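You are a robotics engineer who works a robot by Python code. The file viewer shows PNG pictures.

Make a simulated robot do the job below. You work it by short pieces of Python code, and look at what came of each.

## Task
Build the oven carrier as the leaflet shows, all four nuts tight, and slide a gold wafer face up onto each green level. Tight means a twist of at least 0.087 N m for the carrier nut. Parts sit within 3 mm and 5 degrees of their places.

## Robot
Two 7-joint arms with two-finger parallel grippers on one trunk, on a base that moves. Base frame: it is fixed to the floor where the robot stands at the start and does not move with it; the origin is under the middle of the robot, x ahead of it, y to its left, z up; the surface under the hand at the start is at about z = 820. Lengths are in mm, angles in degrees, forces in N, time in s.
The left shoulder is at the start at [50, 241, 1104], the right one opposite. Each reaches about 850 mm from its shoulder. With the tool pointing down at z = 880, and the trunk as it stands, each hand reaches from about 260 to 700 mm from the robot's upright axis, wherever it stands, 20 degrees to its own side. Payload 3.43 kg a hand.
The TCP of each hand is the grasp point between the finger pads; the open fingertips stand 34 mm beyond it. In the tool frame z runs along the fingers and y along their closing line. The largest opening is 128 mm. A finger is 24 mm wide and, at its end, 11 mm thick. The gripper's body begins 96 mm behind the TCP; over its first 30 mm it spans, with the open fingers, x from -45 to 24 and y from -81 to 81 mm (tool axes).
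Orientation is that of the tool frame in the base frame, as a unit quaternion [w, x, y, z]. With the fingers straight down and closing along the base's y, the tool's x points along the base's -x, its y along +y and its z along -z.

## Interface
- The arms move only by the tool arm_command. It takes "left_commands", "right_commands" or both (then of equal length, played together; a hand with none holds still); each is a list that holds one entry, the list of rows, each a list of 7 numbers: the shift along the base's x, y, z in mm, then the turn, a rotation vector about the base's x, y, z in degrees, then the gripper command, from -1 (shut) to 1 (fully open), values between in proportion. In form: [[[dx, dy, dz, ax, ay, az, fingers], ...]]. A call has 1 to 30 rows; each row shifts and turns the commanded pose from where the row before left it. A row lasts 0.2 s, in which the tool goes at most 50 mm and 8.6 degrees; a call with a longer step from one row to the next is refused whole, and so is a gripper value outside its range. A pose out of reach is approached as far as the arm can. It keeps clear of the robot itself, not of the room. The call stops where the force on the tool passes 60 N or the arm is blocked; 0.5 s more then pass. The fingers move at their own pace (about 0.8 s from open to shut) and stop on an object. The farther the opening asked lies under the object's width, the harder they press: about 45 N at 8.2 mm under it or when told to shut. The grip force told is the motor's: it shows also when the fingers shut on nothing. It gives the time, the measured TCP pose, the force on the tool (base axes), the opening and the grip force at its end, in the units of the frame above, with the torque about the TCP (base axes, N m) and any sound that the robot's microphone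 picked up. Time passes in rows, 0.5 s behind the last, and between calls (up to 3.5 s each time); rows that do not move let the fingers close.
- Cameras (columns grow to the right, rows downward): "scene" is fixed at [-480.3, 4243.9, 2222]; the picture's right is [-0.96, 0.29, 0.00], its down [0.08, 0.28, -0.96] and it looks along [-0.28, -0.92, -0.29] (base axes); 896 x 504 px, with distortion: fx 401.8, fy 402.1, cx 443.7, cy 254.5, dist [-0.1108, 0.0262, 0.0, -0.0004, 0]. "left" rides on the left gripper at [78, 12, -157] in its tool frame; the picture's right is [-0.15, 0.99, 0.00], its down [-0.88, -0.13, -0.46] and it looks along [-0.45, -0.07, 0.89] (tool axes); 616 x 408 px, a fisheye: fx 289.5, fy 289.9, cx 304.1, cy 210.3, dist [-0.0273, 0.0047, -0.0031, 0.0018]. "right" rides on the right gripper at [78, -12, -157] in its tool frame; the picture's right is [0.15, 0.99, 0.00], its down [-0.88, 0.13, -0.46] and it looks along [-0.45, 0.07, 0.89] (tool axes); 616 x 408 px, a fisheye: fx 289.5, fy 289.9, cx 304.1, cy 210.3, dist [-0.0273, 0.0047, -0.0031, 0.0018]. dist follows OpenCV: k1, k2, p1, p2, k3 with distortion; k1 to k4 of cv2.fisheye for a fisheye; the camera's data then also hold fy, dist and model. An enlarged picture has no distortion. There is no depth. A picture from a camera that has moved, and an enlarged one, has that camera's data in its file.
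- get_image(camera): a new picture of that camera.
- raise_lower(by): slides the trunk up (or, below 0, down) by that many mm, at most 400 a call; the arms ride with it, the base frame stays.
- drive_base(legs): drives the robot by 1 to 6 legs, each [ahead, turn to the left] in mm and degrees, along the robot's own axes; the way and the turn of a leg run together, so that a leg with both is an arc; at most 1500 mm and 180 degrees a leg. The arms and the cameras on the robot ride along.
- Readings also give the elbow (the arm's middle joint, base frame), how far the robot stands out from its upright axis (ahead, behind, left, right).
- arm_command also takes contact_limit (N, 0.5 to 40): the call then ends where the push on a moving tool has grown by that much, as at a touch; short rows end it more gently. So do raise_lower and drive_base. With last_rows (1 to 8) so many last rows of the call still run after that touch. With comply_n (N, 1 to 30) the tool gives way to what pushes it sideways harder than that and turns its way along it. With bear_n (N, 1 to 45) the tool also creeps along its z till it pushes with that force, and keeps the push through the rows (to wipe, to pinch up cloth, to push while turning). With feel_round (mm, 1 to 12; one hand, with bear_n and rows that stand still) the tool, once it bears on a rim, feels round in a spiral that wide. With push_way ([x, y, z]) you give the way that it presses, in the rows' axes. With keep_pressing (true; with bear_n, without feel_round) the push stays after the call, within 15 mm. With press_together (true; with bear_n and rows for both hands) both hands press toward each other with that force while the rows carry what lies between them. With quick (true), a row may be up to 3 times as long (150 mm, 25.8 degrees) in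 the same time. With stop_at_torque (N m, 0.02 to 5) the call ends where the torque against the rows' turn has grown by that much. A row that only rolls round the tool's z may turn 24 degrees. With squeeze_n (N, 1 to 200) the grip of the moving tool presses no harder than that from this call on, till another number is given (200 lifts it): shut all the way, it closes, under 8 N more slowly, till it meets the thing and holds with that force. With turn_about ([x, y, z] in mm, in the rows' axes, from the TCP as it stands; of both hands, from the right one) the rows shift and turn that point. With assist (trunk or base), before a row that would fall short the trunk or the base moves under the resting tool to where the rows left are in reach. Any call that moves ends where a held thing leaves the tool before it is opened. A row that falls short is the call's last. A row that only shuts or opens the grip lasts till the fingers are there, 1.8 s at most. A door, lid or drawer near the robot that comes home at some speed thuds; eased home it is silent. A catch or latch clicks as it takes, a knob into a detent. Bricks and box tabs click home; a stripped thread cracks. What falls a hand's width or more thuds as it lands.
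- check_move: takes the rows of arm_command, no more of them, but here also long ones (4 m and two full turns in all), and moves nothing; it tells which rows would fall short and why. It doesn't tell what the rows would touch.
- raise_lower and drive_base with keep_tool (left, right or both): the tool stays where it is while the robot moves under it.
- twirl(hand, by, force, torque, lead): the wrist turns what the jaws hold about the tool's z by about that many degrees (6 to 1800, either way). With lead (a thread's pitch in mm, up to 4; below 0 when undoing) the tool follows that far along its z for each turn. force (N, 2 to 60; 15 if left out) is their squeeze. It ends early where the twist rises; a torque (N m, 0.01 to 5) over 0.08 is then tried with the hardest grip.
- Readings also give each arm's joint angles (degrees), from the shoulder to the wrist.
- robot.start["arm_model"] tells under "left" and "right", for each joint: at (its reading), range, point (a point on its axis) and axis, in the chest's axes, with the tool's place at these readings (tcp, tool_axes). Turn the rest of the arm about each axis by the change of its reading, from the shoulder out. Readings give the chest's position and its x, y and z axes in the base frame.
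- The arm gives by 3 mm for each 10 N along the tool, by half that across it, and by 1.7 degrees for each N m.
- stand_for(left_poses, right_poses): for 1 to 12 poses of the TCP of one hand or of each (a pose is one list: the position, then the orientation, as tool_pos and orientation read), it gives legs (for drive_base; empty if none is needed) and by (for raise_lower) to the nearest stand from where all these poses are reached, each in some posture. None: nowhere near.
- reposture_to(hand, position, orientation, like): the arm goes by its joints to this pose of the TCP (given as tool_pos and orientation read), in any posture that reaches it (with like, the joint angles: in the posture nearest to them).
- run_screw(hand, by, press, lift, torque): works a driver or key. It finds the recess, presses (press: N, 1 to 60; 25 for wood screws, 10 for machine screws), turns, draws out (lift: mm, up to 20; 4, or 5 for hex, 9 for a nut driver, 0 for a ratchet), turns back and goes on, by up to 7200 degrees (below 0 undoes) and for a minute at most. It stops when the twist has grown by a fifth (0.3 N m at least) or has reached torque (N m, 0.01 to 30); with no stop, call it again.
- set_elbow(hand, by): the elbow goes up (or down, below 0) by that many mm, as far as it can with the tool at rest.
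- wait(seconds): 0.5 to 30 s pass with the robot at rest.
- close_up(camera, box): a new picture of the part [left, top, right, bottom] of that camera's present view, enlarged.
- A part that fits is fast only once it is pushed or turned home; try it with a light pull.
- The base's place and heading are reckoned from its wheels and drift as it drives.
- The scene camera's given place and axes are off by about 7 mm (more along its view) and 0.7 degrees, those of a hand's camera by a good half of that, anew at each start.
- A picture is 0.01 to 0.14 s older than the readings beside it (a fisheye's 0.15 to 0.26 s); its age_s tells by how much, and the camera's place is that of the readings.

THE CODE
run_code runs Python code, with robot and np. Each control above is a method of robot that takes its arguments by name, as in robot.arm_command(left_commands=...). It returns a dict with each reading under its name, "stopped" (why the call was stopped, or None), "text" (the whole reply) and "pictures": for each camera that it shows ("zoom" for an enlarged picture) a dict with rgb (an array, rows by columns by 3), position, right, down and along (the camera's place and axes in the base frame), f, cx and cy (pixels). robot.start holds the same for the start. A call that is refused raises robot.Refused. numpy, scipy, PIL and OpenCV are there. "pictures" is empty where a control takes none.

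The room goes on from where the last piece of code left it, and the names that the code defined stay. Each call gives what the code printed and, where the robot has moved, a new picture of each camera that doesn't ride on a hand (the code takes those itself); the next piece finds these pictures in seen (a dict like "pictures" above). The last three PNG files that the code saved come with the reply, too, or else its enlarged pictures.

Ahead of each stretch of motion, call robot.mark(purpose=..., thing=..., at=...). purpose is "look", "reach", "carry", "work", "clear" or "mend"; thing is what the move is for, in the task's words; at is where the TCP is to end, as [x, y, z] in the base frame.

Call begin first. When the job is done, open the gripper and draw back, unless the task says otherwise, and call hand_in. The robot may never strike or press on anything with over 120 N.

Request:
begin()

```text
The code runs in /workdir/runs/start0.
clock: 0.0
left_tool_pos: [345.4, 274.0, 1079.8]
left_orientation: [0.0, 0.0, 1.0, -0.001]
left_ft_force: [0.1, -0.3, -0.5]
left_moment: [-0.03, -0.01, -0.02]
left_opening: 128.1
left_grip_force: 0.0
left_joint angles: [-10.7, 133.4, 34.0, 114.2, 135.9, -87.0, 40.5]
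left_elbow: [107.0, 459.3, 1316.7]
right_tool_pos: [430.5, -95.2, 1139.1]
right_orientation: [0.0, 0.0, 1.0, 0.0]
right_ft_force: [-0.2, 0.7, -0.2]
right_moment: [-0.01, 0.02, 0.01]
right_opening: 128.0
right_grip_force: 0.0
right_joint angles: [116.5, 21.6, -76.6, 81.4, -66.9, 115.2, -112.0]
right_elbow: [311.9, -337.1, 1242.5]
trunk travel left (down, up): [-275.0, 126.0]
robot x, y, heading: [1.6, -0.8, 0.2]
stands out: [475.0, 280.0, 533.0, 405.0]
chest position: [-0.3, 0.6, 1104.5]
chest axes: [[1.0, 0.0, 0.0], [0.0, 1.0, 0.0], [0.0, 0.0, 1.0]]
at 0 s; pictures: scene
```

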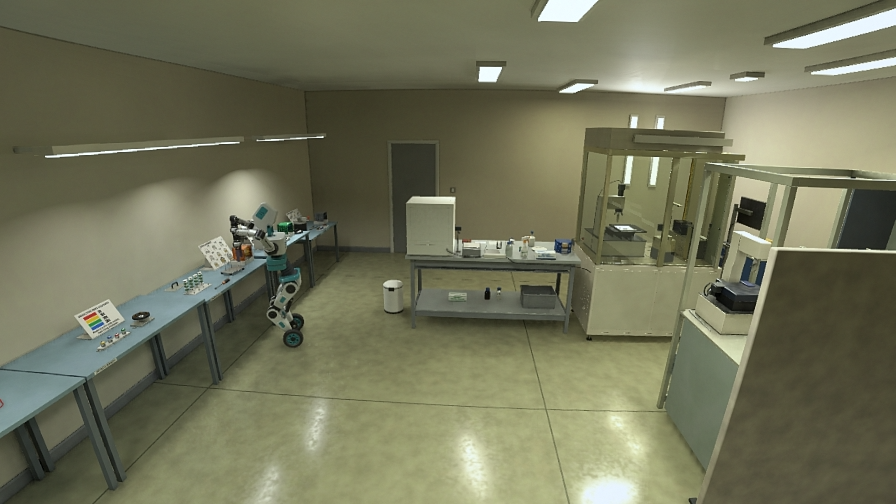

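```python
from PIL import Image
import cv2
print(robot.start.keys())
print(robot.start['arm_model'])
def save(p,name):
    Image.fromarray(p['rgb']).save(name)
z=robot.close_up(camera='scene',box=[170,200,320,310])
save(z['pictures']['zoom'],'z.png')
L=robot.get_image(camera='left'); R=robot.get_image(camera='right')
save(L['pictures']['left'],'l.png'); save(R['pictures']['right'],'r.png')
print({k:v for k,v in L['pictures']['left'].items() if k!='rgb'})
print({k:v for k,v in R['pictures']['right'].items() if k!='rgb'})
```

```text
dict_keys(['stopped', 'text', 'clock', 'left_tool_pos', 'left_orientation', 'left_ft_force', 'left_moment', 'left_opening', 'left_grip_force', 'left_joint angles', 'left_elbow', 'right_tool_pos', 'right_orientation', 'right_ft_force', 'right_moment', 'right_opening', 'right_grip_force', 'right_joint angles', 'right_elbow', 'trunk travel left (down, up)', 'robot x, y, heading', 'stands out', 'chest position', 'chest axes', 'pictures', 'arm_model'])
{'left': {'at': [-10.68, 133.4, 34.03, 114.22, 135.86, -86.97, 40.51], 'range': [[-66.0, 170.0], [-23.0, 147.0], [-147.0, 147.0], [2.0, 144.0], [-164.0, 164.0], [-115.0, 115.0], [-172.0, 172.0]], 'point': [[50.0, 176.7, 0.0], [50.0, 241.1, 0.0], [61.8, 308.7, 62.8], [107.3, 458.7, 214.2], [189.8, 406.5, 223.5], [344.7, 274.2, 212.7], [344.7, 274.2, 157.7]], 'axis': [[0.0, -1.0, 0.0], [0.9827, 0.0, -0.1854], [-0.1274, -0.7265, -0.6752], [0.4383, 0.5695, -0.6954], [-0.7592, 0.6487, 0.0527], [-0.6496, -0.7603, -0.0001], [-0.0001, 0.0, 1.0]], 'slides': [False, False, False, False, False, False, False], 'tcp': [344.7, 274.2, -23.3], 'tool_axes': [[-1.0, 0.0, -0.0001], [0.0, 1.0, 0.0], [0.0001, 0.0, -1.0]]}, 'right': {'at': [116.52, 21.6, -76.61, 81.35, -66.88, 115.16, -112.03], 'range': [[-66.0, 170.0],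 [-23.0, 147.0], [-147.0, 147.0], [2.0, 144.0], [-164.0, 164.0], [-115.0, 115.0], [-172.0, 172.0]], 'point': [[50.0, -176.8, 0.0], [50.0, -241.2, 0.0], [127.4, -275.4, 38.6], [312.2, -337.2, 136.1], [360.6, -266.6, 184.0], [429.9, -95.5, 270.8], [429.9, -95.5, 215.8]], 'axis': [[0.0, -1.0, 0.0], [0.4466, 0.0, -0.8947], [0.8319, -0.3681, 0.4152], [-0.5107, -0.2153, 0.8324], [0.3396, 0.8389, 0.4253], [-0.9269, 0.3753, 0.0], [0.0001, 0.0002, -1.0]], 'slides': [False, False, False, False, False, False, False], 'tcp': [429.9, -95.4, 34.8], 'tool_axes': [[-1.0, 0.0001, -0.0001], [0.0001, 1.0, 0.0002], [0.0001, 0.0002, -1.0]]}}
{'position': array([ 268.7,  285.9, 1237.9]), 'right': array([0.1458, 0.9893, 0.    ]), 'down': array([ 0.8804, -0.1298,  0.4561]), 'along': array([ 0.4513, -0.0664, -0.8899]), 'f': 289.5, 'cx': 304.1, 'cy': 210.3, 'fy': 289.9, 'dist': array([-0.0273,  0.0047, -0.0031,  0.0018]), 'model': 'fisheye', 'age_s': 0.254}
{'position': array([ 353.9, -107.4, 1294.1]), 'right': array([-0.146 ,  0.9892,  0.    ]), 'down': array([0.8805, 0.1299, 0.4558]), 'along': array([ 0.451 ,  0.0666, -0.8901]), 'f': 289.5, 'cx': 304.1, 'cy': 210.3, 'fy': 289.9, 'dist': array([-0.0273,  0.0047, -0.0031,  0.0018]), 'model': 'fisheye', 'age_s': 0.193}
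at 0 s; pictures: z.png, l.png, r.png
```

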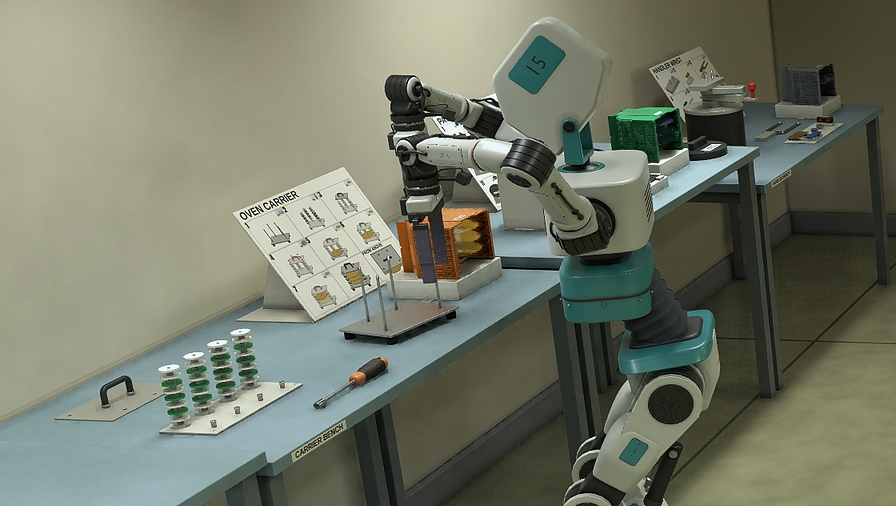

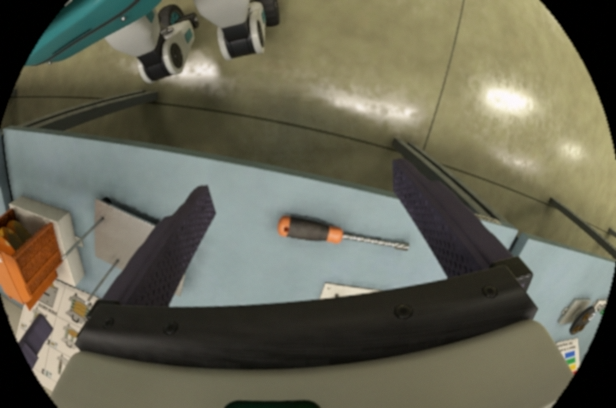

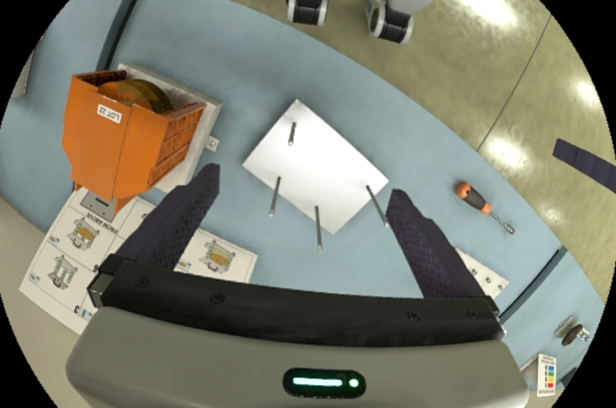

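```python
z=robot.close_up(camera='scene',box=[205,232,245,272]); save(z['pictures']['zoom'],'z1.png')
print({k:v for k,v in z['pictures']['zoom'].items() if k!='rgb'}, z['pictures']['zoom']['rgb'].shape)
z=robot.close_up(camera='scene',box=[175,260,240,300]); save(z['pictures']['zoom'],'z2.png')
z=robot.close_up(camera='right',box=[10,170,270,350]); save(z['pictures']['zoom'],'z3.png')
```

```text
{'position': array([-480.3, 4243.9, 2222. ]), 'right': array([-0.9568,  0.2909,  0.    ]), 'down': array([ 0.0843,  0.2772, -0.9571]), 'along': array([-0.2784, -0.9157, -0.2897]), 'f': 4891.8, 'cx': 3200.1, 'cy': 284.6, 'age_s': 0.05} (506, 896, 3)
at 0 s; pictures: z1.png, z2.png, z3.png
```

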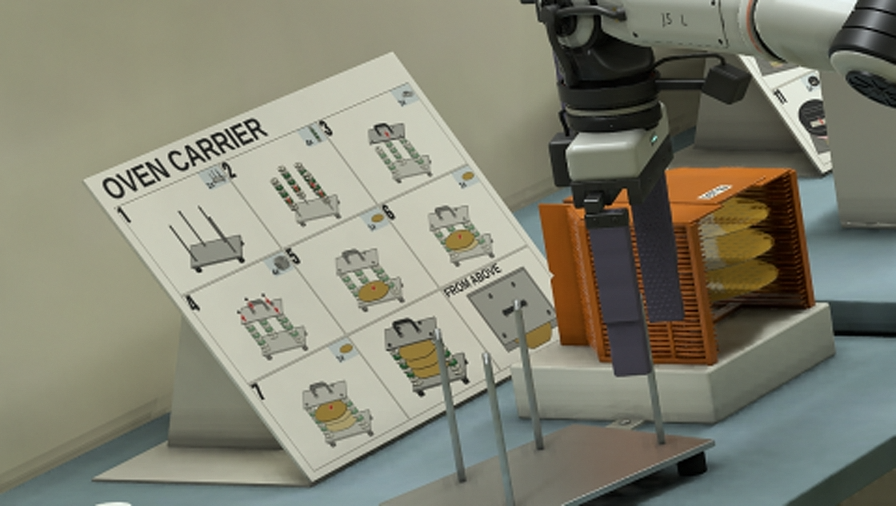

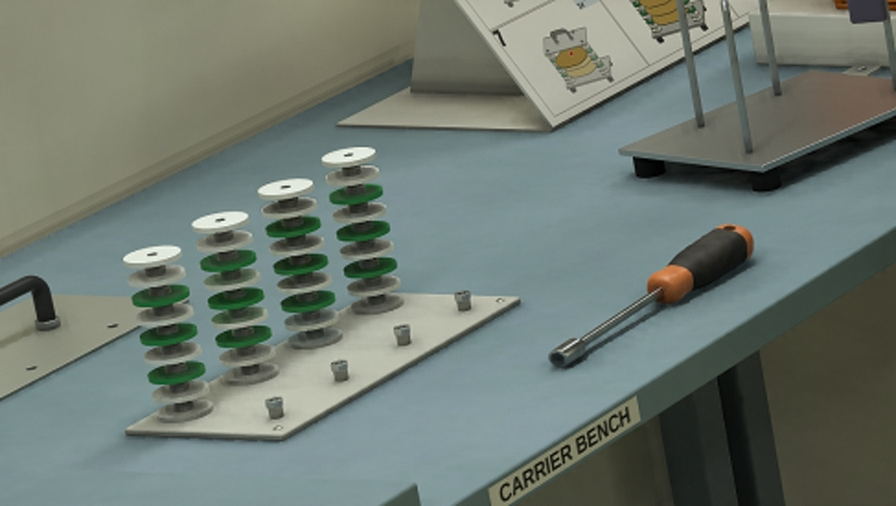

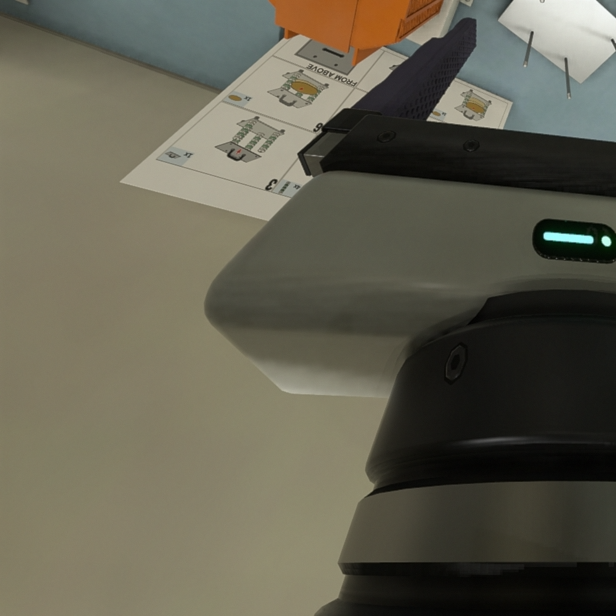

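```python
src = r'''
import numpy as np, cv2
from PIL import Image, ImageDraw
from scipy.spatial.transform import Rotation as Rot
np.set_printoptions(precision=2, suppress=True, linewidth=160)
def save(p,name):
    Image.fromarray(p['rgb'] if isinstance(p,dict) else p).save(name)
def camR(p): return np.array([p['right'],p['down'],p['along']],float)
def proj(p,X):
    X=np.asarray(X,float); sh=X.shape[:-1]
    c=(X.reshape(-1,3)-np.array(p['position']))@camR(p).T
    f=p['f']; fy=p.get('fy',f)
    if p.get('model')=='fisheye':
        r=np.hypot(c[:,0],c[:,1]); th=np.arctan2(r,c[:,2]); k=p['dist']
        td=th*(1+k[0]*th**2+k[1]*th**4+k[2]*th**6+k[3]*th**8)
        s=td/np.maximum(r,1e-9); x=c[:,0]*s; y=c[:,1]*s
    else:
        x=c[:,0]/c[:,2]; y=c[:,1]/c[:,2]
        if 'dist' in p and p['dist'] is not None:
            k1,k2,p1,p2,k3=p['dist']; r2=x*x+y*y; d=1+k1*r2+k2*r2**2+k3*r2**3
            x,y=x*d+2*p1*x*y+p2*(r2+2*x*x), y*d+p1*(r2+2*y*y)+2*p2*x*y
    return np.stack([x*f+p['cx'],y*fy+p['cy']],-1).reshape(sh+(2,))
def ray(p,uv):
    f=p['f']; fy=p.get('fy',f)
    x=(uv[0]-p['cx'])/f; y=(uv[1]-p['cy'])/fy
    if p.get('model')=='fisheye':
        td=np.hypot(x,y); th=td; k=p['dist']
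        for i in range(20): th=td/(1+k[0]*th**2+k[1]*th**4+k[2]*th**6+k[3]*th**8)
        d=np.array([x/max(td,1e-9)*np.sin(th),y/max(td,1e-9)*np.sin(th),np.cos(th)])
    else:
        if 'dist' in p and p['dist'] is not None:
            q=cv2.undistortPoints(np.array([[[x,y]]],float),np.eye(3),np.array(p['dist'],float))[0,0]; x,y=q
        d=np.array([x,y,1.0])
    d=np.linalg.solve(camR(p),d); return d/np.linalg.norm(d)
def onz(p,uv,z):
    d=ray(p,uv); o=np.array(p['position'],float); return o+d*(z-o[2])/d[2]
def tri(obs):
    A=np.zeros((3,3)); b=np.zeros(3)
    for p,uv in obs:
        d=ray(p,uv); M=np.eye(3)-np.outer(d,d); A+=M; b+=M@np.array(p['position'],float)
    X=np.linalg.solve(A,b)
    res=[float(np.linalg.norm(np.cross(X-np.array(p['position']),ray(p,uv)))) for p,uv in obs]
    return X,np.round(res,2)
def ortho(p,x0,x1,y0,y1,z,s=1.0,grid=50):
    # picture up = +x, left = +y
    xs=np.arange(x1,x0,-1/s); ys=np.arange(y1,y0,-1/s)
    XX,YY=np.meshgrid(xs,ys,indexing='ij')
    uv=proj(p,np.stack([XX,YY,np.full_like(XX,z)],-1)).astype(np.float32)
    im=cv2.remap(p['rgb'],uv[...,0],uv[...,1],cv2.INTER_CUBIC)
    im=np.ascontiguousarray(im)
    if grid:
        for x in range(int(np.ceil(x0/grid)*grid),int(x1)+1,grid):
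            r=int((x1-x)*s); cv2.line(im,(0,r),(12,r),(255,0,0),1); cv2.putText(im,str(x),(14,r+4),0,0.4,(255,0,0),1)
            for y in range(int(np.ceil(y0/grid)*grid),int(y1)+1,grid):
                cv2.drawMarker(im,(int((y1-y)*s),r),(255,0,0),0,5,1)
        for y in range(int(np.ceil(y0/grid)*grid),int(y1)+1,grid):
            c=int((y1-y)*s); cv2.putText(im,str(y),(c-12,12),0,0.4,(255,0,0),1)
    return im
def q2R(q): return Rot.from_quat([q[1],q[2],q[3],q[0]]).as_matrix()
def R2q(R):
    q=Rot.from_matrix(R).as_quat(); return [float(q[3]),float(q[0]),float(q[1]),float(q[2])]
'''
open('h.py','w').write(src); exec(src)
pl=L['pictures']['left']; pr=R['pictures']['right']
save(ortho(pr,250,900,-450,600,820,1.0),'o1.png')
save(ortho(pl,250,900,-450,800,820,1.0),'o2.png')
z=robot.close_up(camera='right',box=[55,50,235,230]); zc=z['pictures']['zoom']; save(zc,'z3.png')
print({k:v for k,v in zc.items() if k!='rgb'}, zc['rgb'].shape)
```

```text
{'position': array([ 353.9, -107.4, 1294.1]), 'right': array([-0.15,  0.99,  0.  ]), 'down': array([0.88, 0.13, 0.46]), 'along': array([ 0.45,  0.07, -0.89]), 'f': 503.7, 'cx': 738.8, 'cy': 521.2, 'age_s': 0.193} (616, 616, 3)
at 0 s; pictures: o1.png, o2.png, z3.png
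```

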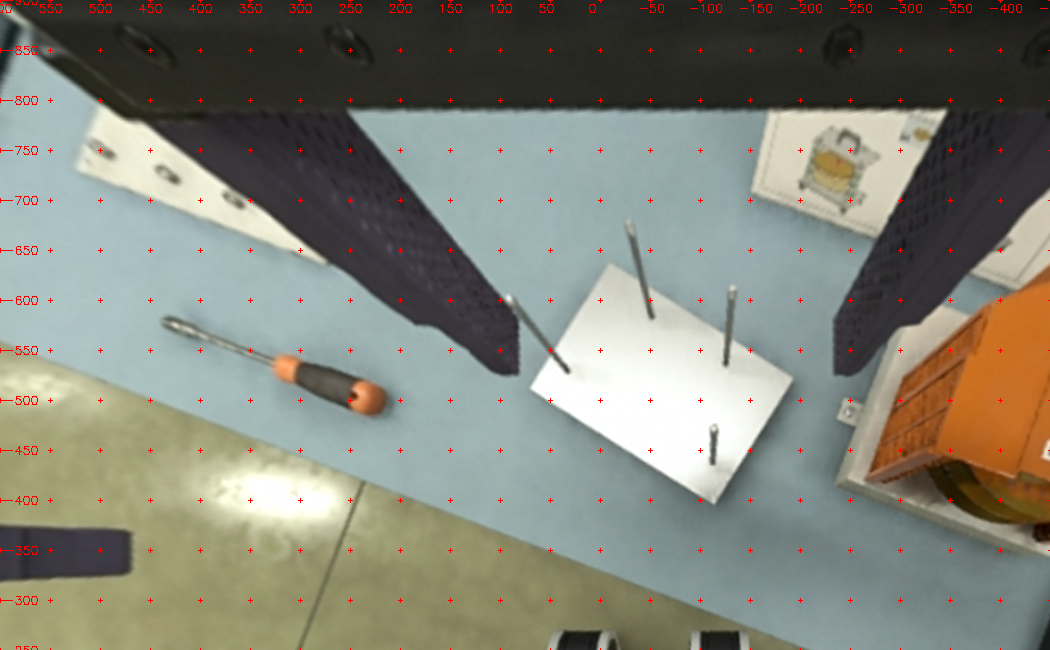

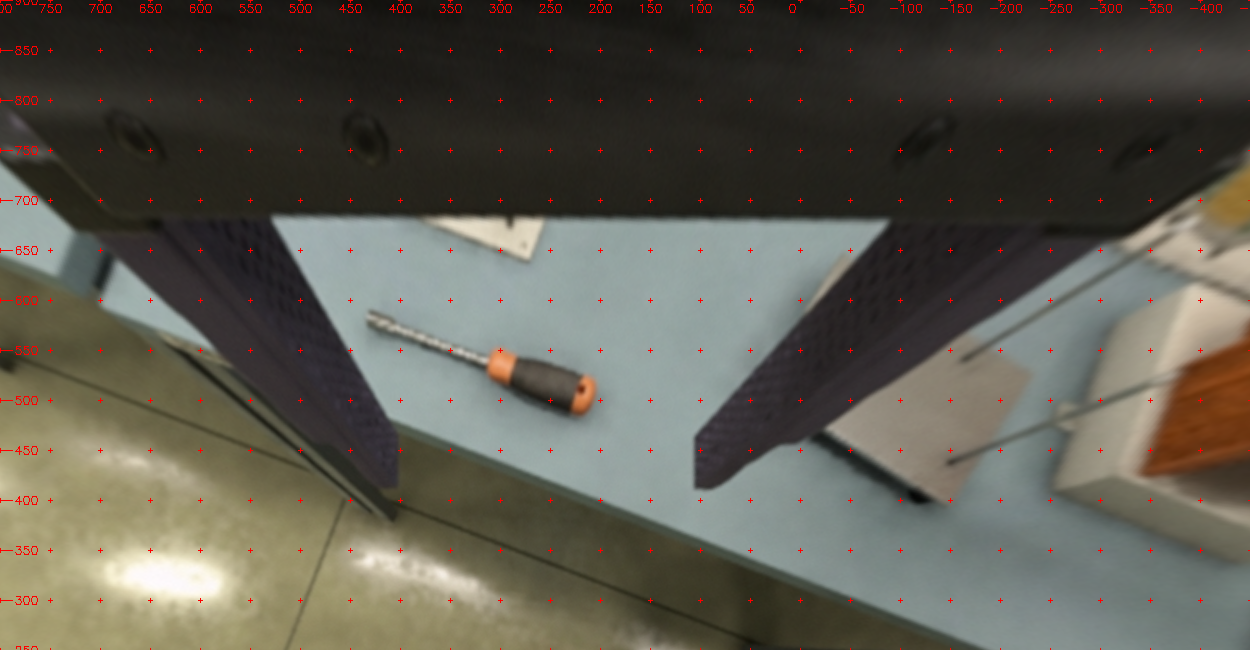

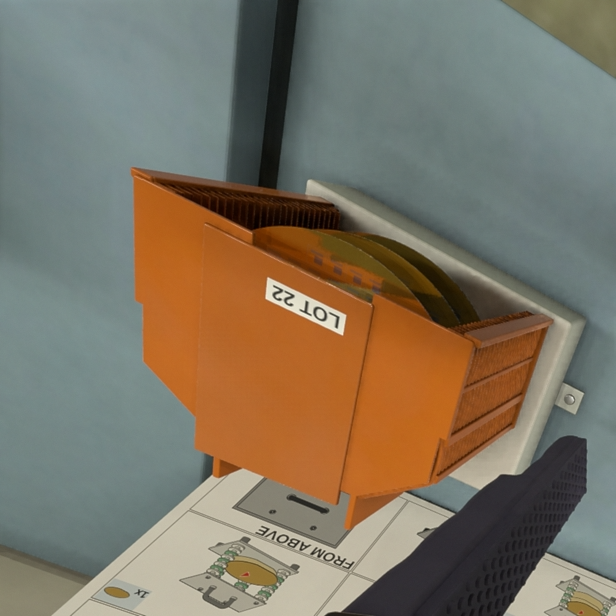

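```python
def cu(cam,box,name=None):
    z=robot.close_up(camera=cam,box=[int(round(b)) for b in box])['pictures']['zoom']
    if name: save(z,name)
    return z
zr1=cu('right',[235,92,395,252],'z1.png')
zl1=cu('left',[50,180,180,310],'z2.png')
zs1=cu('scene',[205,225,285,285],'z3.png')
for z in (zr1,zl1,zs1): print({k:v for k,v in z.items() if k!='rgb'})
```

```text
{'position': array([ 353.9, -107.4, 1294.1]), 'right': array([-0.15,  0.99,  0.  ]), 'down': array([0.88, 0.13, 0.46]), 'along': array([ 0.45,  0.07, -0.89]), 'f': 1012.7, 'cx': 263.4, 'cy': 460.9, 'age_s': 0.193}
{'position': array([ 268.7,  285.9, 1237.9]), 'right': array([0.15, 0.99, 0.  ]), 'down': array([ 0.88, -0.13,  0.46]), 'along': array([ 0.45, -0.07, -0.89]), 'f': 699.3, 'cx': 938.7, 'cy': 176.3, 'age_s': 0.254}
{'position': array([-480.3, 4243.9, 2222. ]), 'right': array([-0.96,  0.29,  0.  ]), 'down': array([ 0.08,  0.28, -0.96]), 'along': array([-0.28, -0.92, -0.29]), 'f': 3258.8, 'cx': 2108.9, 'cy': 248.6, 'age_s': 0.05}
at 0 s; pictures: z1.png, z2.png, z3.png
```

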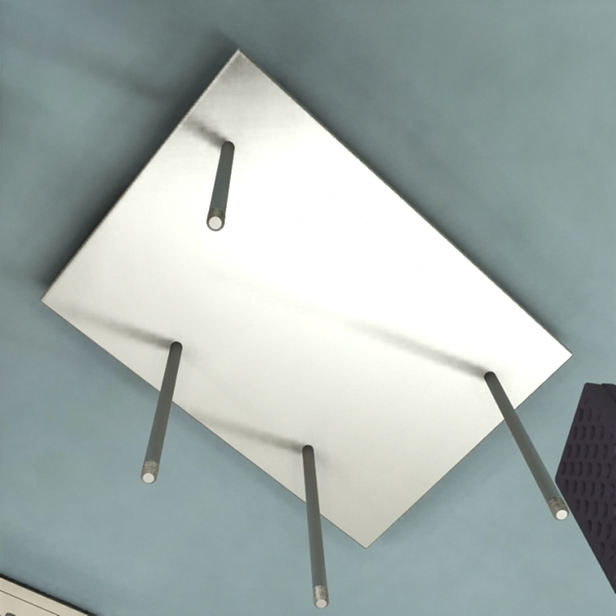

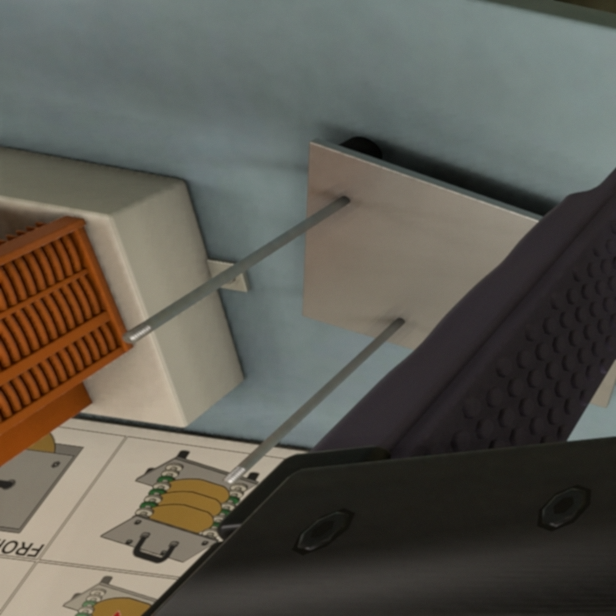

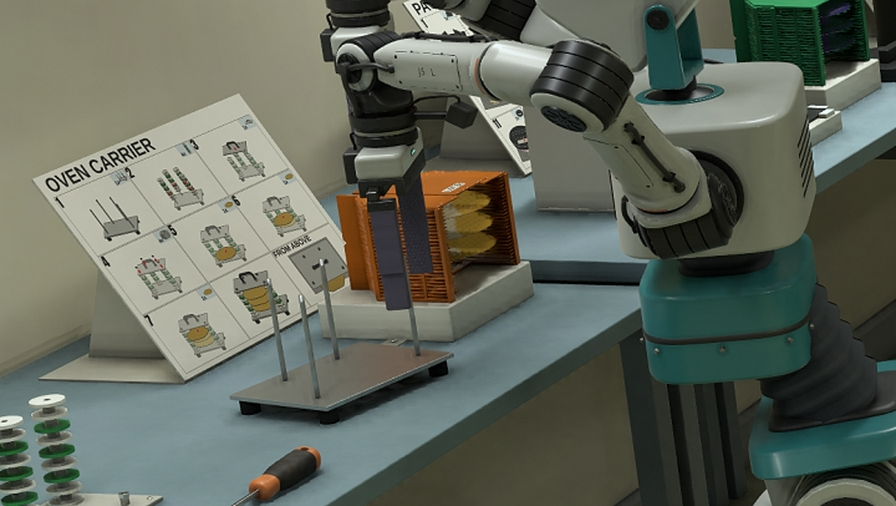

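```python
np.set_printoptions(precision=3)
print('A tip',tri([(zr1,(215.5,223)),(zl1,(131,339))]))
print('A foot',tri([(zr1,(228,146)),(zl1,(346,201))]))
print('B tip',tri([(zr1,(148.5,477.5)),(zl1,(230,479))]))
print('B foot',tri([(zr1,(176.5,346)),(zl1,(401,322))]))
print('c1',tri([(zr1,(238,49)),(zl1,(311,143))]))
print('c2',tri([(zr1,(41,300)),(zl1,(304,315))]))
for n,uv in dict(A=(215.5,223),B=(148.5,477.5),C=(321.5,603),D=(561.5,514)).items(): print(n,onz(zr1,uv,958))
for n,uv in dict(A=(228,146),B=(176.5,346),C=(307.5,450),D=(490,376),c1=(238,49),c2=(41,300),c3=(367,548),c4=(572,354)).items(): print(n,onz(zr1,uv,840))
z=cu('left',[0,265,110,375],'z1.png')
z=cu('right',[20,180,130,290],'z2.png')
z=cu('right',[165,220,265,290],'z3.png')
```

```text
A tip (array([ 428.165, -111.39 ,  986.892]), array([3.04, 3.04]))
A foot (array([ 428.463, -111.604,  855.874]), array([2.85, 2.85]))
B tip (array([ 519.461, -123.005,  986.844]), array([2., 2.]))
B foot (array([ 520.69 , -123.124,  857.459]), array([1.69, 1.69]))
c1 (array([ 389.633, -112.716,  854.25 ]), array([3.77, 3.77]))
c2 (array([ 506.655, -185.649,  857.424]), array([2.8, 2.8]))
A [ 438.491 -111.032  958.   ]
B [ 537.423 -123.993  958.   ]
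C [584.23  -49.807 958.   ]
D [530.121  34.087 958.   ]
A [ 434.091 -111.117  840.   ]
B [ 529.19  -123.357  840.   ]
C [574.664 -52.479 840.   ]
D [522.395  28.129 840.   ]
c1 [ 394.613 -112.097  840.   ]
c2 [ 515.762 -188.256  840.   ]
c3 [627.014 -11.893 840.   ]
c4 [505.636  64.11  840.   ]
at 0 s; pictures: z1.png, z2.png, z3.png
```

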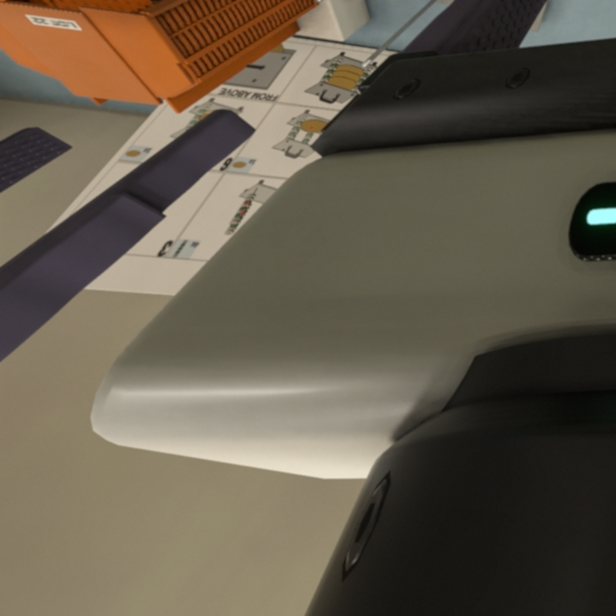

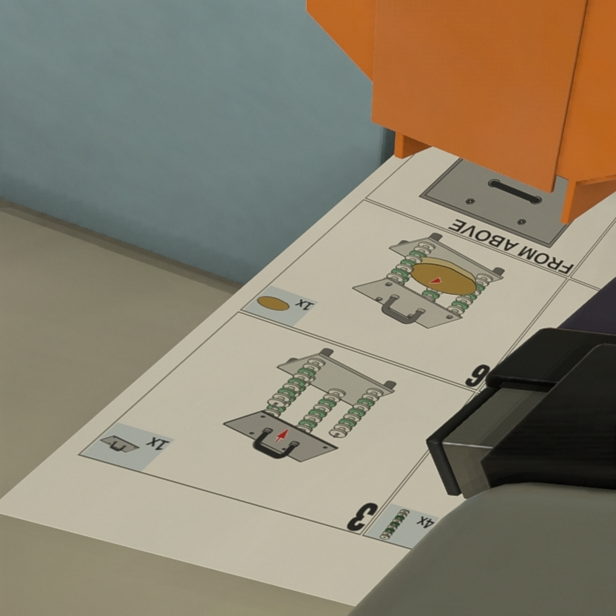

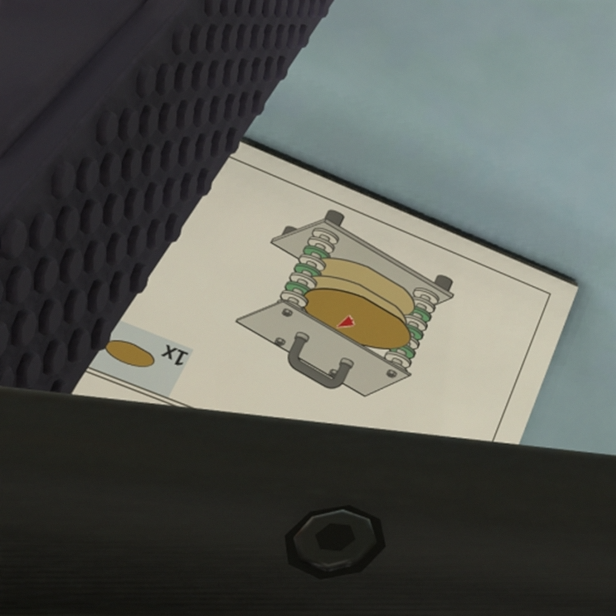

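```python
zs2=cu('scene',[170,255,250,305],'z1.png')
zs3=cu('scene',[160,262,210,297],'z2.png')
zr2=cu('right',[440,165,550,305],'z3.png')
```

```text
at 0 s; pictures: z1.png, z2.png, z3.png
```

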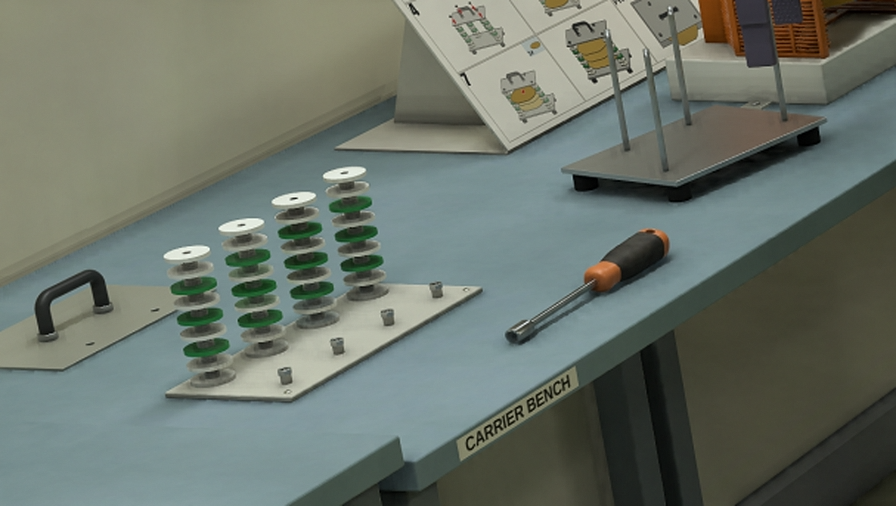

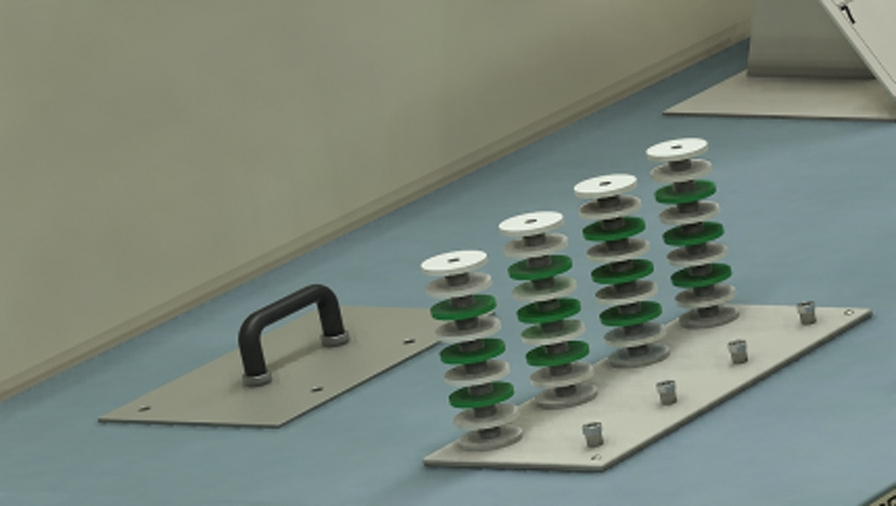

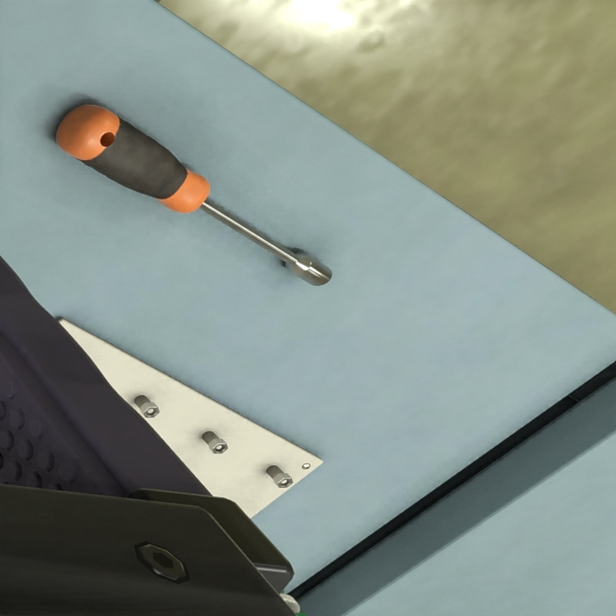

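```python
from scipy.optimize import least_squares
def adj(p,rv,dt=(0,0,0)):
    q=dict(p); M=Rot.from_rotvec(np.radians(rv)).as_matrix()
    for k in ('right','down','along'): q[k]=M@np.array(p[k])
    q['position']=np.array(p['position'])+np.array(dt); return q
pts={
'At':[('r',zr1,(215.5,223)),('l',zl1,(131,339))],
'Af':[('r',zr1,(228,146)),('l',zl1,(346,201)),('s',zs2,(784,119))],
'Bt':[('r',zr1,(148.5,477.5)),('l',zl1,(230,479)),('s',zs2,(670,8))],
'Bf':[('r',zr1,(176.5,346)),('l',zl1,(401,322)),('s',zs2,(688,123))],
'Ct':[('r',zr1,(321.5,603)),('s',zs2,(608.5,32))],
'Cf':[('r',zr1,(307.5,450)),('s',zs2,(627,149))],
'Dt':[('r',zr1,(561.5,514)),('s',zs2,(646.5,50))],
'Df':[('r',zr1,(490,376)),('s',zs2,(665,169))],
'c1':[('r',zr1,(238,49)),('l',zl1,(311,143)),('s',zs2,(827,117.5))],
'c2':[('r',zr1,(41,300)),('l',zl1,(304,315))],
'c3':[('r',zr1,(367,548)),('s',zs2,(561,168))],
'c4':[('r',zr1,(572,354)),('s',zs2,(677,183))],
't1':[('r',zr2,(58,318)),('s',zs2,(483,288))],
't2':[('r',zr2,(323,462)),('s',zs2,(291,398))],
'n2':[('r',zr2,(151,410)),('s',zs2,(387.5,311))],
'n3':[('r',zr2,(219,447)),('s',zs2,(337,340))],
'n4':[('r',zr2,(285,481)),('s',zs2,(285,369))],
}
def unpack(x): return {c:(x[6*i:6*i+3],x[6*i+3:6*i+6]) for i,c in enumerate('rls')}
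names=list(pts)
X0=np.array([tri([(p,uv) for c,p,uv in pts[n]])[0] for n in names])
def res(x):
    U=unpack(x); X=x[18:].reshape(-1,3); r=[]
    for n,Xi in zip(names,X):
        for c,p,uv in pts[n]: r+=list((proj(adj(p,*U[c]),Xi)-uv)/1.0)
    for c,(sr,st) in dict(r=(0.25,2.3),l=(0.25,2.3),s=(0.5,6)).items(): r+=list(U[c][0]/sr)+list(U[c][1]/st)
    D=dict(zip(names,X))
    for k in 'ABCD': r+=list((D[k+'t']-D[k+'f'])[:2]/0.5)
    for k in ['Bf','Cf','Df','c1','c2','c3','c4']: r.append((D[k][2]-D['Af'][2])/0.5)
    for k in 'BCD': r.append((D[k+'t'][2]-D['At'][2])/0.5)
    r.append((D['t1'][2]-D['t2'][2])/0.5)
    return np.array(r)
s=least_squares(res,np.r_[np.zeros(18),X0.ravel()])
U=unpack(s.x); print(U, np.sqrt(np.mean(s.fun**2)))
P0=dict(zip(names,s.x[18:].reshape(-1,3)))
for n in names: print(n,P0[n])
zs3a=adj(zs3,*U['s']); zs2a=adj(zs2,*U['s'])
zt=P0['t1'][2]
for n,uv in dict(s4=(490,436),s3=(566,394),s2=(639,353),s1=(708,314)).items(): print(n,onz(zs3a,uv,zt+3))
for n,uv in dict(p1=(98,420),p2=(280,425),p3=(345,306),h1=(144,408),h2=(317,389),h3=(409,341),ha=(257,381),hb=(334,341)).items(): print(n,onz(zs3a,uv,zt))
for n,uv in dict(e1=(412,463),e2=(896,158),n1=(436,294)).items(): print(n,onz(zs2a,uv,zt-3))
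```

```text
{'r': (array([ 0.076, -0.135, -0.006]), array([-3.244, -1.568,  3.751])), 'l': (array([0.061, 0.044, 0.273]), array([ 3.213,  1.742, -3.836])), 's': (array([0.571, 0.305, 0.087]), array([ 0.206, -1.185,  0.576]))} 0.6580046624085233
At [ 431.451 -112.197  979.539]
Af [ 431.363 -112.151  848.226]
Bt [ 525.515 -124.263  979.212]
Bf [ 525.677 -124.206  848.558]
Ct [570.174 -53.874 979.207]
Cf [570.372 -53.94  848.448]
Dt [518.718  25.787 979.37 ]
Df [518.81   25.828 848.51 ]
c1 [ 391.676 -112.937  847.954]
c2 [ 512.047 -188.409  848.074]
c3 [623.163 -13.473 847.961]
c4 [502.275  61.96  847.734]
t1 [634.36  271.481 825.368]
t2 [730.647 524.945 825.597]
n2 [691.861 357.668 840.091]
n3 [717.421 423.039 839.842]
n4 [741.966 488.561 840.136]
s4 [810.425 458.523 828.368]
s3 [785.348 392.82  828.368]
s2 [760.68  326.004 828.368]
s1 [736.614 259.973 828.368]
p1 [1062.144  352.781  825.368]
p2 [947.621 393.665 825.368]
p3 [978.302 169.045 825.368]
h1 [1041.399  337.804  825.368]
h2 [945.767 331.288 825.368]
h3 [916.052 252.517 825.368]
ha [987.949 305.164 825.368]
hb [963.766 239.113 825.368]
e1 [591.11  703.791 822.368]
e2 [313.689 -31.428 822.368]
n1 [675.209 270.493 822.368]
at 0 s; pictures: none, as the robot has not moved
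```

```python
zs4=cu('scene',[195,235,345,360],'z1.png')
zr4=cu('right',[250,0,460,110],'z2.png')
zl4=cu('left',[60,0,320,130],'z3.png')
```

```text
at 0 s; pictures: z1.png, z2.png, z3.png
```

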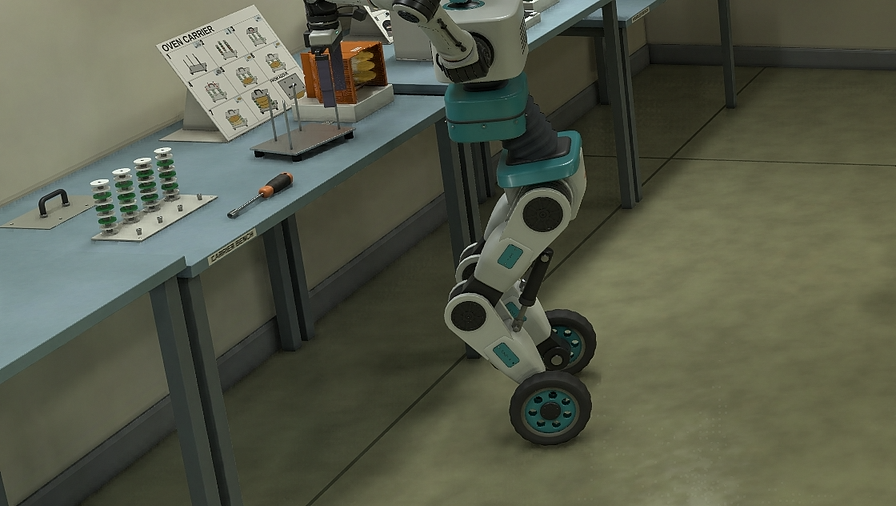

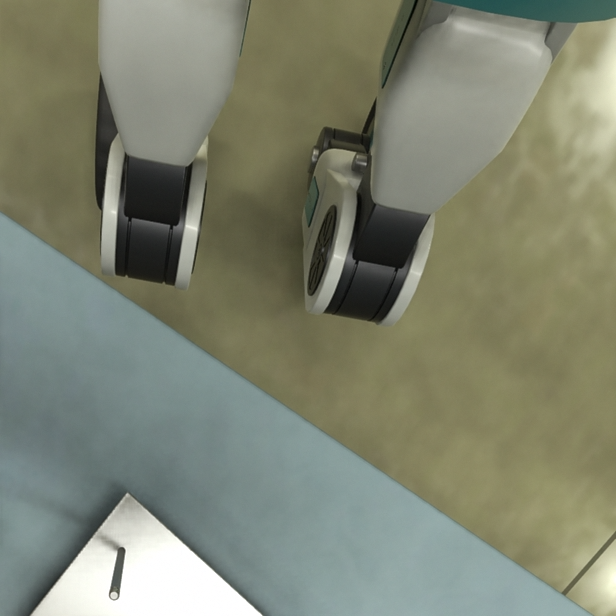

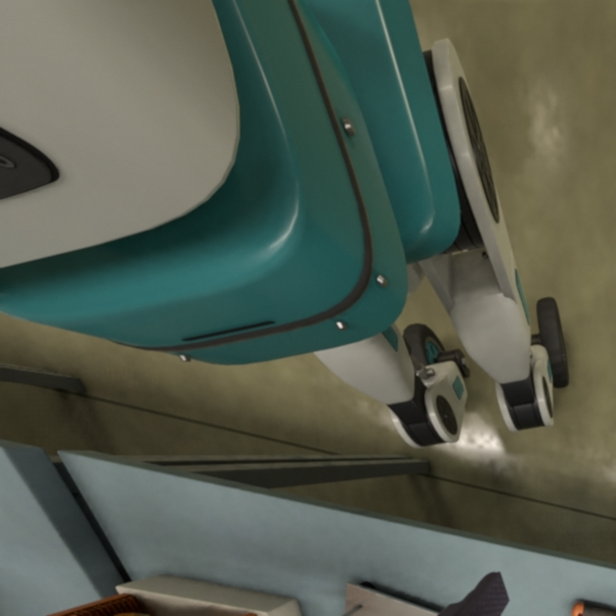

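```python
def onplane(p,uv,n,d0):
    d=ray(p,uv); o=np.array(p['position'],float); n=np.array(n,float); return o+d*(d0-o@n)/(d@n)
zs4a=adj(zs4,*U['s'])
for n,uv in dict(bellyfrontbot=(449,138),bellyfronttop=(446,95),bellyback=(526,130),hipfront=(498,170),hipback=(583,150),knee=(444,312),chestfront=(434,70),thigh=(490,235)).items(): print(n,onplane(zs4a,uv,(0,1,0),100))
print('wheel',onz(zs4a,(550,446),0), 'legL',onz(zs4a,(473,358),0), onz(zs4a,(290,350),0))
th=np.radians(-20.8); Vb=np.array([np.cos(th),np.sin(th),0]); Ub=np.array([-np.sin(th),np.cos(th),0])
def uv_(X): return np.array([np.dot(X,Ub),np.dot(X,Vb),X[2]])
def xy_(u,v,z): return u*Ub+v*Vb+np.array([0,0,z])
for n in names: print(n,uv_(P0[n]))
for uvp in [(185,277),(215,272),(441,122),(155,292)]: 
    print(uvp,uv_(onplane(zs4a,uvp,Vb,315)))
# cassette
zca=adj(zc,*U['r']); zs1a=adj(zs1,*U['s'])
for n,(a,b) in dict(topfrontL=((476,341),(441,206)),topfrontR=((132,168),(507,173)),botfrontL=((552,319),(454,301)),blockL=((586,319),(452,316)),blockR=((309,179),(532,263))).items():
    X,r=tri([(zca,a),(zs1a,b)]); print(n,X,uv_(X),r)
```

```text
bellyfrontbot [134.635 100.    866.841]
bellyfronttop [128.276 100.    983.403]
bellyback [-52.642 100.    871.329]
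hipfront [ 27.037 100.    767.416]
hipback [-187.561  100.     802.411]
knee [203.264 100.    380.383]
chestfront [ 148.585  100.    1052.234]
thigh [ 66.301 100.    587.088]
wheel [-31.451 210.804   0.   ] legL [ 222.05  -392.061    0.   ] [ 761.703 -600.427    0.   ]
At [ 48.327 443.174 979.539]
Af [ 48.339 443.075 848.226]
Bt [ 70.45  535.392 979.212]
Bf [ 70.561 535.523 848.558]
Ct [152.11  552.145 979.207]
Cf [152.119 552.353 848.448]
Dt [208.307 475.754 979.37 ]
Df [208.378 475.825 848.51 ]
c1 [ 33.511 406.253 847.954]
c2 [  5.702 545.58  848.074]
c3 [208.695 587.333 847.961]
c4 [236.283 447.538 847.734]
t1 [479.053 496.612 825.368]
t2 [750.19  496.616 825.597]
n2 [580.042 519.759 840.091]
n3 [650.229 520.44  839.842]
n4 [720.196 520.117 840.136]
(185, 277) [871.856 315.    798.284]
(215, 272) [778.466 315.    767.824]
(441, 122) [-229.05   315.     777.154]
(155, 292) [965.581 315.    806.594]
topfrontL [ 408.244 -246.888 1004.682] [ -85.827  469.309 1004.682] [2.1 2.1]
topfrontR [ 352.871 -407.895 1000.136] [-256.004  474.72  1000.136] [0.79 0.79]
botfrontL [ 409.566 -247.515  875.164] [-85.944 470.767 875.164] [1.78 1.78]
blockL [ 408.726 -224.553  861.918] [-64.777 461.828 861.918] [0.52 0.52]
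blockR [ 341.371 -418.644  868.633] [-270.135  467.786  868.633] [2.22 2.22]
at 0 s; pictures: none, as the robot has not moved
```

```python
AM=robot.start['arm_model']
def fk(side,q):
    m=AM[side]; R_=np.eye(3); t=np.zeros(3); pts_=[]; axs=[]
    for i in range(7):
        p=R_@np.array(m['point'][i])+t; a=R_@np.array(m['axis'][i]); a/=np.linalg.norm(a); pts_.append(p); axs.append(a)
        M=Rot.from_rotvec(a*np.radians(q[i]-m['at'][i])).as_matrix()
        R_=M@R_; t=M@(t-p)+p
    return R_@np.array(m['tcp'])+t, R_@np.array(m['tool_axes']).T, np.array(pts_), np.array(axs)
def ik(side,p,Rm,q0,w=0.02):
    lo,hi=np.array(AM[side]['range']).T
    def f(q):
        P,Q,_,_=fk(side,q)
        return np.r_[P-p,200*Rot.from_matrix(Q@Rm.T).as_rotvec(),w*(q-q0)]
    s=least_squares(f,np.clip(q0,lo+2.01,hi-2.01),bounds=(lo+2,hi-2))
    return s.x,np.linalg.norm(s.fun[:6])
def Rz(a): return Rot.from_euler('z',a,degrees=True).as_matrix()
RD=np.diag([-1.,1,-1])
def down(yaw): return Rz(yaw)@RD
def chest(X,Rm,stand):
    x,y,h,z=stand; return Rz(-h)@(np.array(X,float)-[x,y,z]), Rz(-h)@Rm
def mkstand(u,v,hrel,z):
    p=xy_(u,v,0); return (p[0],p[1],hrel-20.8,z)
qL0=np.array(AM['left']['at']); qR0=np.array(AM['right']['at'])
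for st in [(340,120,-20,1200),(330,110,-25,1200),(300,130,-20,1200)]:
    S=mkstand(*st); print(st,np.array(S)); q=qL0
    for n,X,yaw in [('s1',xy_(505,596,935),-25),('s1up',xy_(505,596,1095),-25),('Bup',xy_(70,535,1095),-32),('B',xy_(70,535,958),-32),('Aup',xy_(48,443,1095),-32),('Dup',xy_(208,476,1095),-32),('s4',xy_(716,596,935),-25),('n1',xy_(510,520,871),-25),('n4',xy_(720,520,871),-25),('pl',xy_(601,815,875),69),('plup',xy_(580,790,1000),69),('mid',xy_(350,650,1050),-30),('plC',xy_(135,495,1050),-122)]:
        q,e=ik('left',*chest(X,down(yaw),S),q); print('  ',n,q.round(0),round(e,1),fk('left',q)[2][3].round(0))
```

```text
(340, 120, -20, 1200) [ 232.915  275.228  -40.8   1200.   ]
   s1 [-41. 131.  20. 118. 108. -53.  59.] 0.0 [200. 470. 147.]
   s1up [-21. 130.  27. 112. 125. -78.  51.] 0.0 [140. 474. 184.]
   Bup [-64. 145.  78. 111. 109. -53.  83.] 166.8 [290. 403. 113.]
   B [-64. 145.  62. 116. 101. -38.  85.] 187.1 [292. 405. 107.]
   Aup [-64. 145.  81. 120. 109. -49.  92.] 187.7 [290. 403. 113.]
   Dup [-64. 145.  85. 117. 113. -74.  90.] 74.4 [289. 403. 115.]
   s4 [-64.  80.  62. 109.  85. -90.  26.] 0.0 [ 20. 549. -25.]
   n1 [-64. 112.  39. 131.  79. -64.  78.] 0.0 [174. 523.  43.]
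   n4 [-64.  65.  54. 122.  74. -85.  26.] 0.0 [-51. 528. -63.]
   pl [-64. 145.   7.  65. 152. -46.  99.] 26.7 [288. 417.  94.]
   plup [-53. 145.  14.  62. 145. -67. 104.] 0.0 [267. 415. 138.]
   mid [-61. 145.  64.  91. 113. -82.  60.] 0.0 [286. 404. 120.]
   plC [-64. 145.  76. 117. 108. -57.  -3.] 124.1 [290. 403. 112.]
(330, 110, -25, 1200) [ 220.016  269.431  -45.8   1200.   ]
   s1 [-32. 120.  12. 120. 103. -58.  59.] 0.0 [151. 507. 125.]
   s1up [-11. 121.  19. 114. 120. -83.  52.] 0.0 [101. 503. 160.]
   Bup [-64. 145.  78. 107. 109. -60.  84.] 133.7 [290. 403. 113.]
   B [-64. 145.  60. 113. 102. -42.  85.] 152.1 [292. 405. 107.]
   Aup [-64. 145.  81. 117. 109. -55.  94.] 155.8 [290. 403. 113.]
   Dup [-64. 145.  85. 115. 113. -81.  93.] 45.5 [289. 403. 115.]
   s4 [-64.  71.  66. 109.  82. -93.  22.] 0.0 [-23. 540. -44.]
   n1 [-64.  98.  41. 133.  76. -71.  73.] 0.0 [107. 546.  11.]
   n4 [-64.  55.  58. 120.  72. -89.  20.] 0.0 [-93. 505. -81.]
   pl [-64. 142.   0.  61. 159. -49.  93.] 16.6 [277. 434.  89.]
   plup [-48. 145.  -3.  65. 157. -63.  96.] 0.0 [251. 420. 155.]
   mid [-44. 145.  40.  96. 126. -70.  53.] 0.0 [244. 409. 175.]
   plC [-64. 145.  75. 114. 108. -63.  -1.] 92.7 [290. 403. 112.]
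(300, 130, -20, 1200) [ 228.059  234.284  -40.8   1200.   ]
   s1 [-34. 122.  14. 120. 103. -57.  56.] 0.0 [160. 502. 129.]
   s1up [-13. 122.  22. 115. 121. -82.  49.] 0.0 [108. 499. 163.]
   Bup [-64. 145.  80. 112. 110. -59.  84.] 138.4 [290. 403. 113.]
   B [-64. 145.  62. 118. 101. -42.  85.] 157.2 [292. 405. 107.]
   Aup [-64. 145.  83. 121. 110. -54.  93.] 160.2 [290. 403. 114.]
   Dup [-64. 145.  87. 119. 114. -80.  92.] 49.5 [289. 403. 115.]
   s4 [-64.  75.  65. 107.  84. -92.  19.] 0.0 [ -5. 545. -36.]
   n1 [-64.  99.  40. 134.  76. -70.  69.] 0.0 [113. 545.  14.]
   n4 [-64.  59.  57. 118.  74. -87.  17.] 0.0 [-77. 515. -74.]
   pl [-64. 145.   0.  63. 161. -47.  90.] 19.5 [287. 419.  93.]
   plup [-49. 145.   3.  65. 152. -64.  97.] 0.0 [256. 418. 151.]
   mid [-46. 145.  44.  98. 124. -71.  53.] 0.0 [249. 408. 171.]
   plC [-64. 145.  77. 118. 108. -62.  -1.] 97.1 [290. 403. 112.]
at 0 s; pictures: none, as the robot has not moved
```

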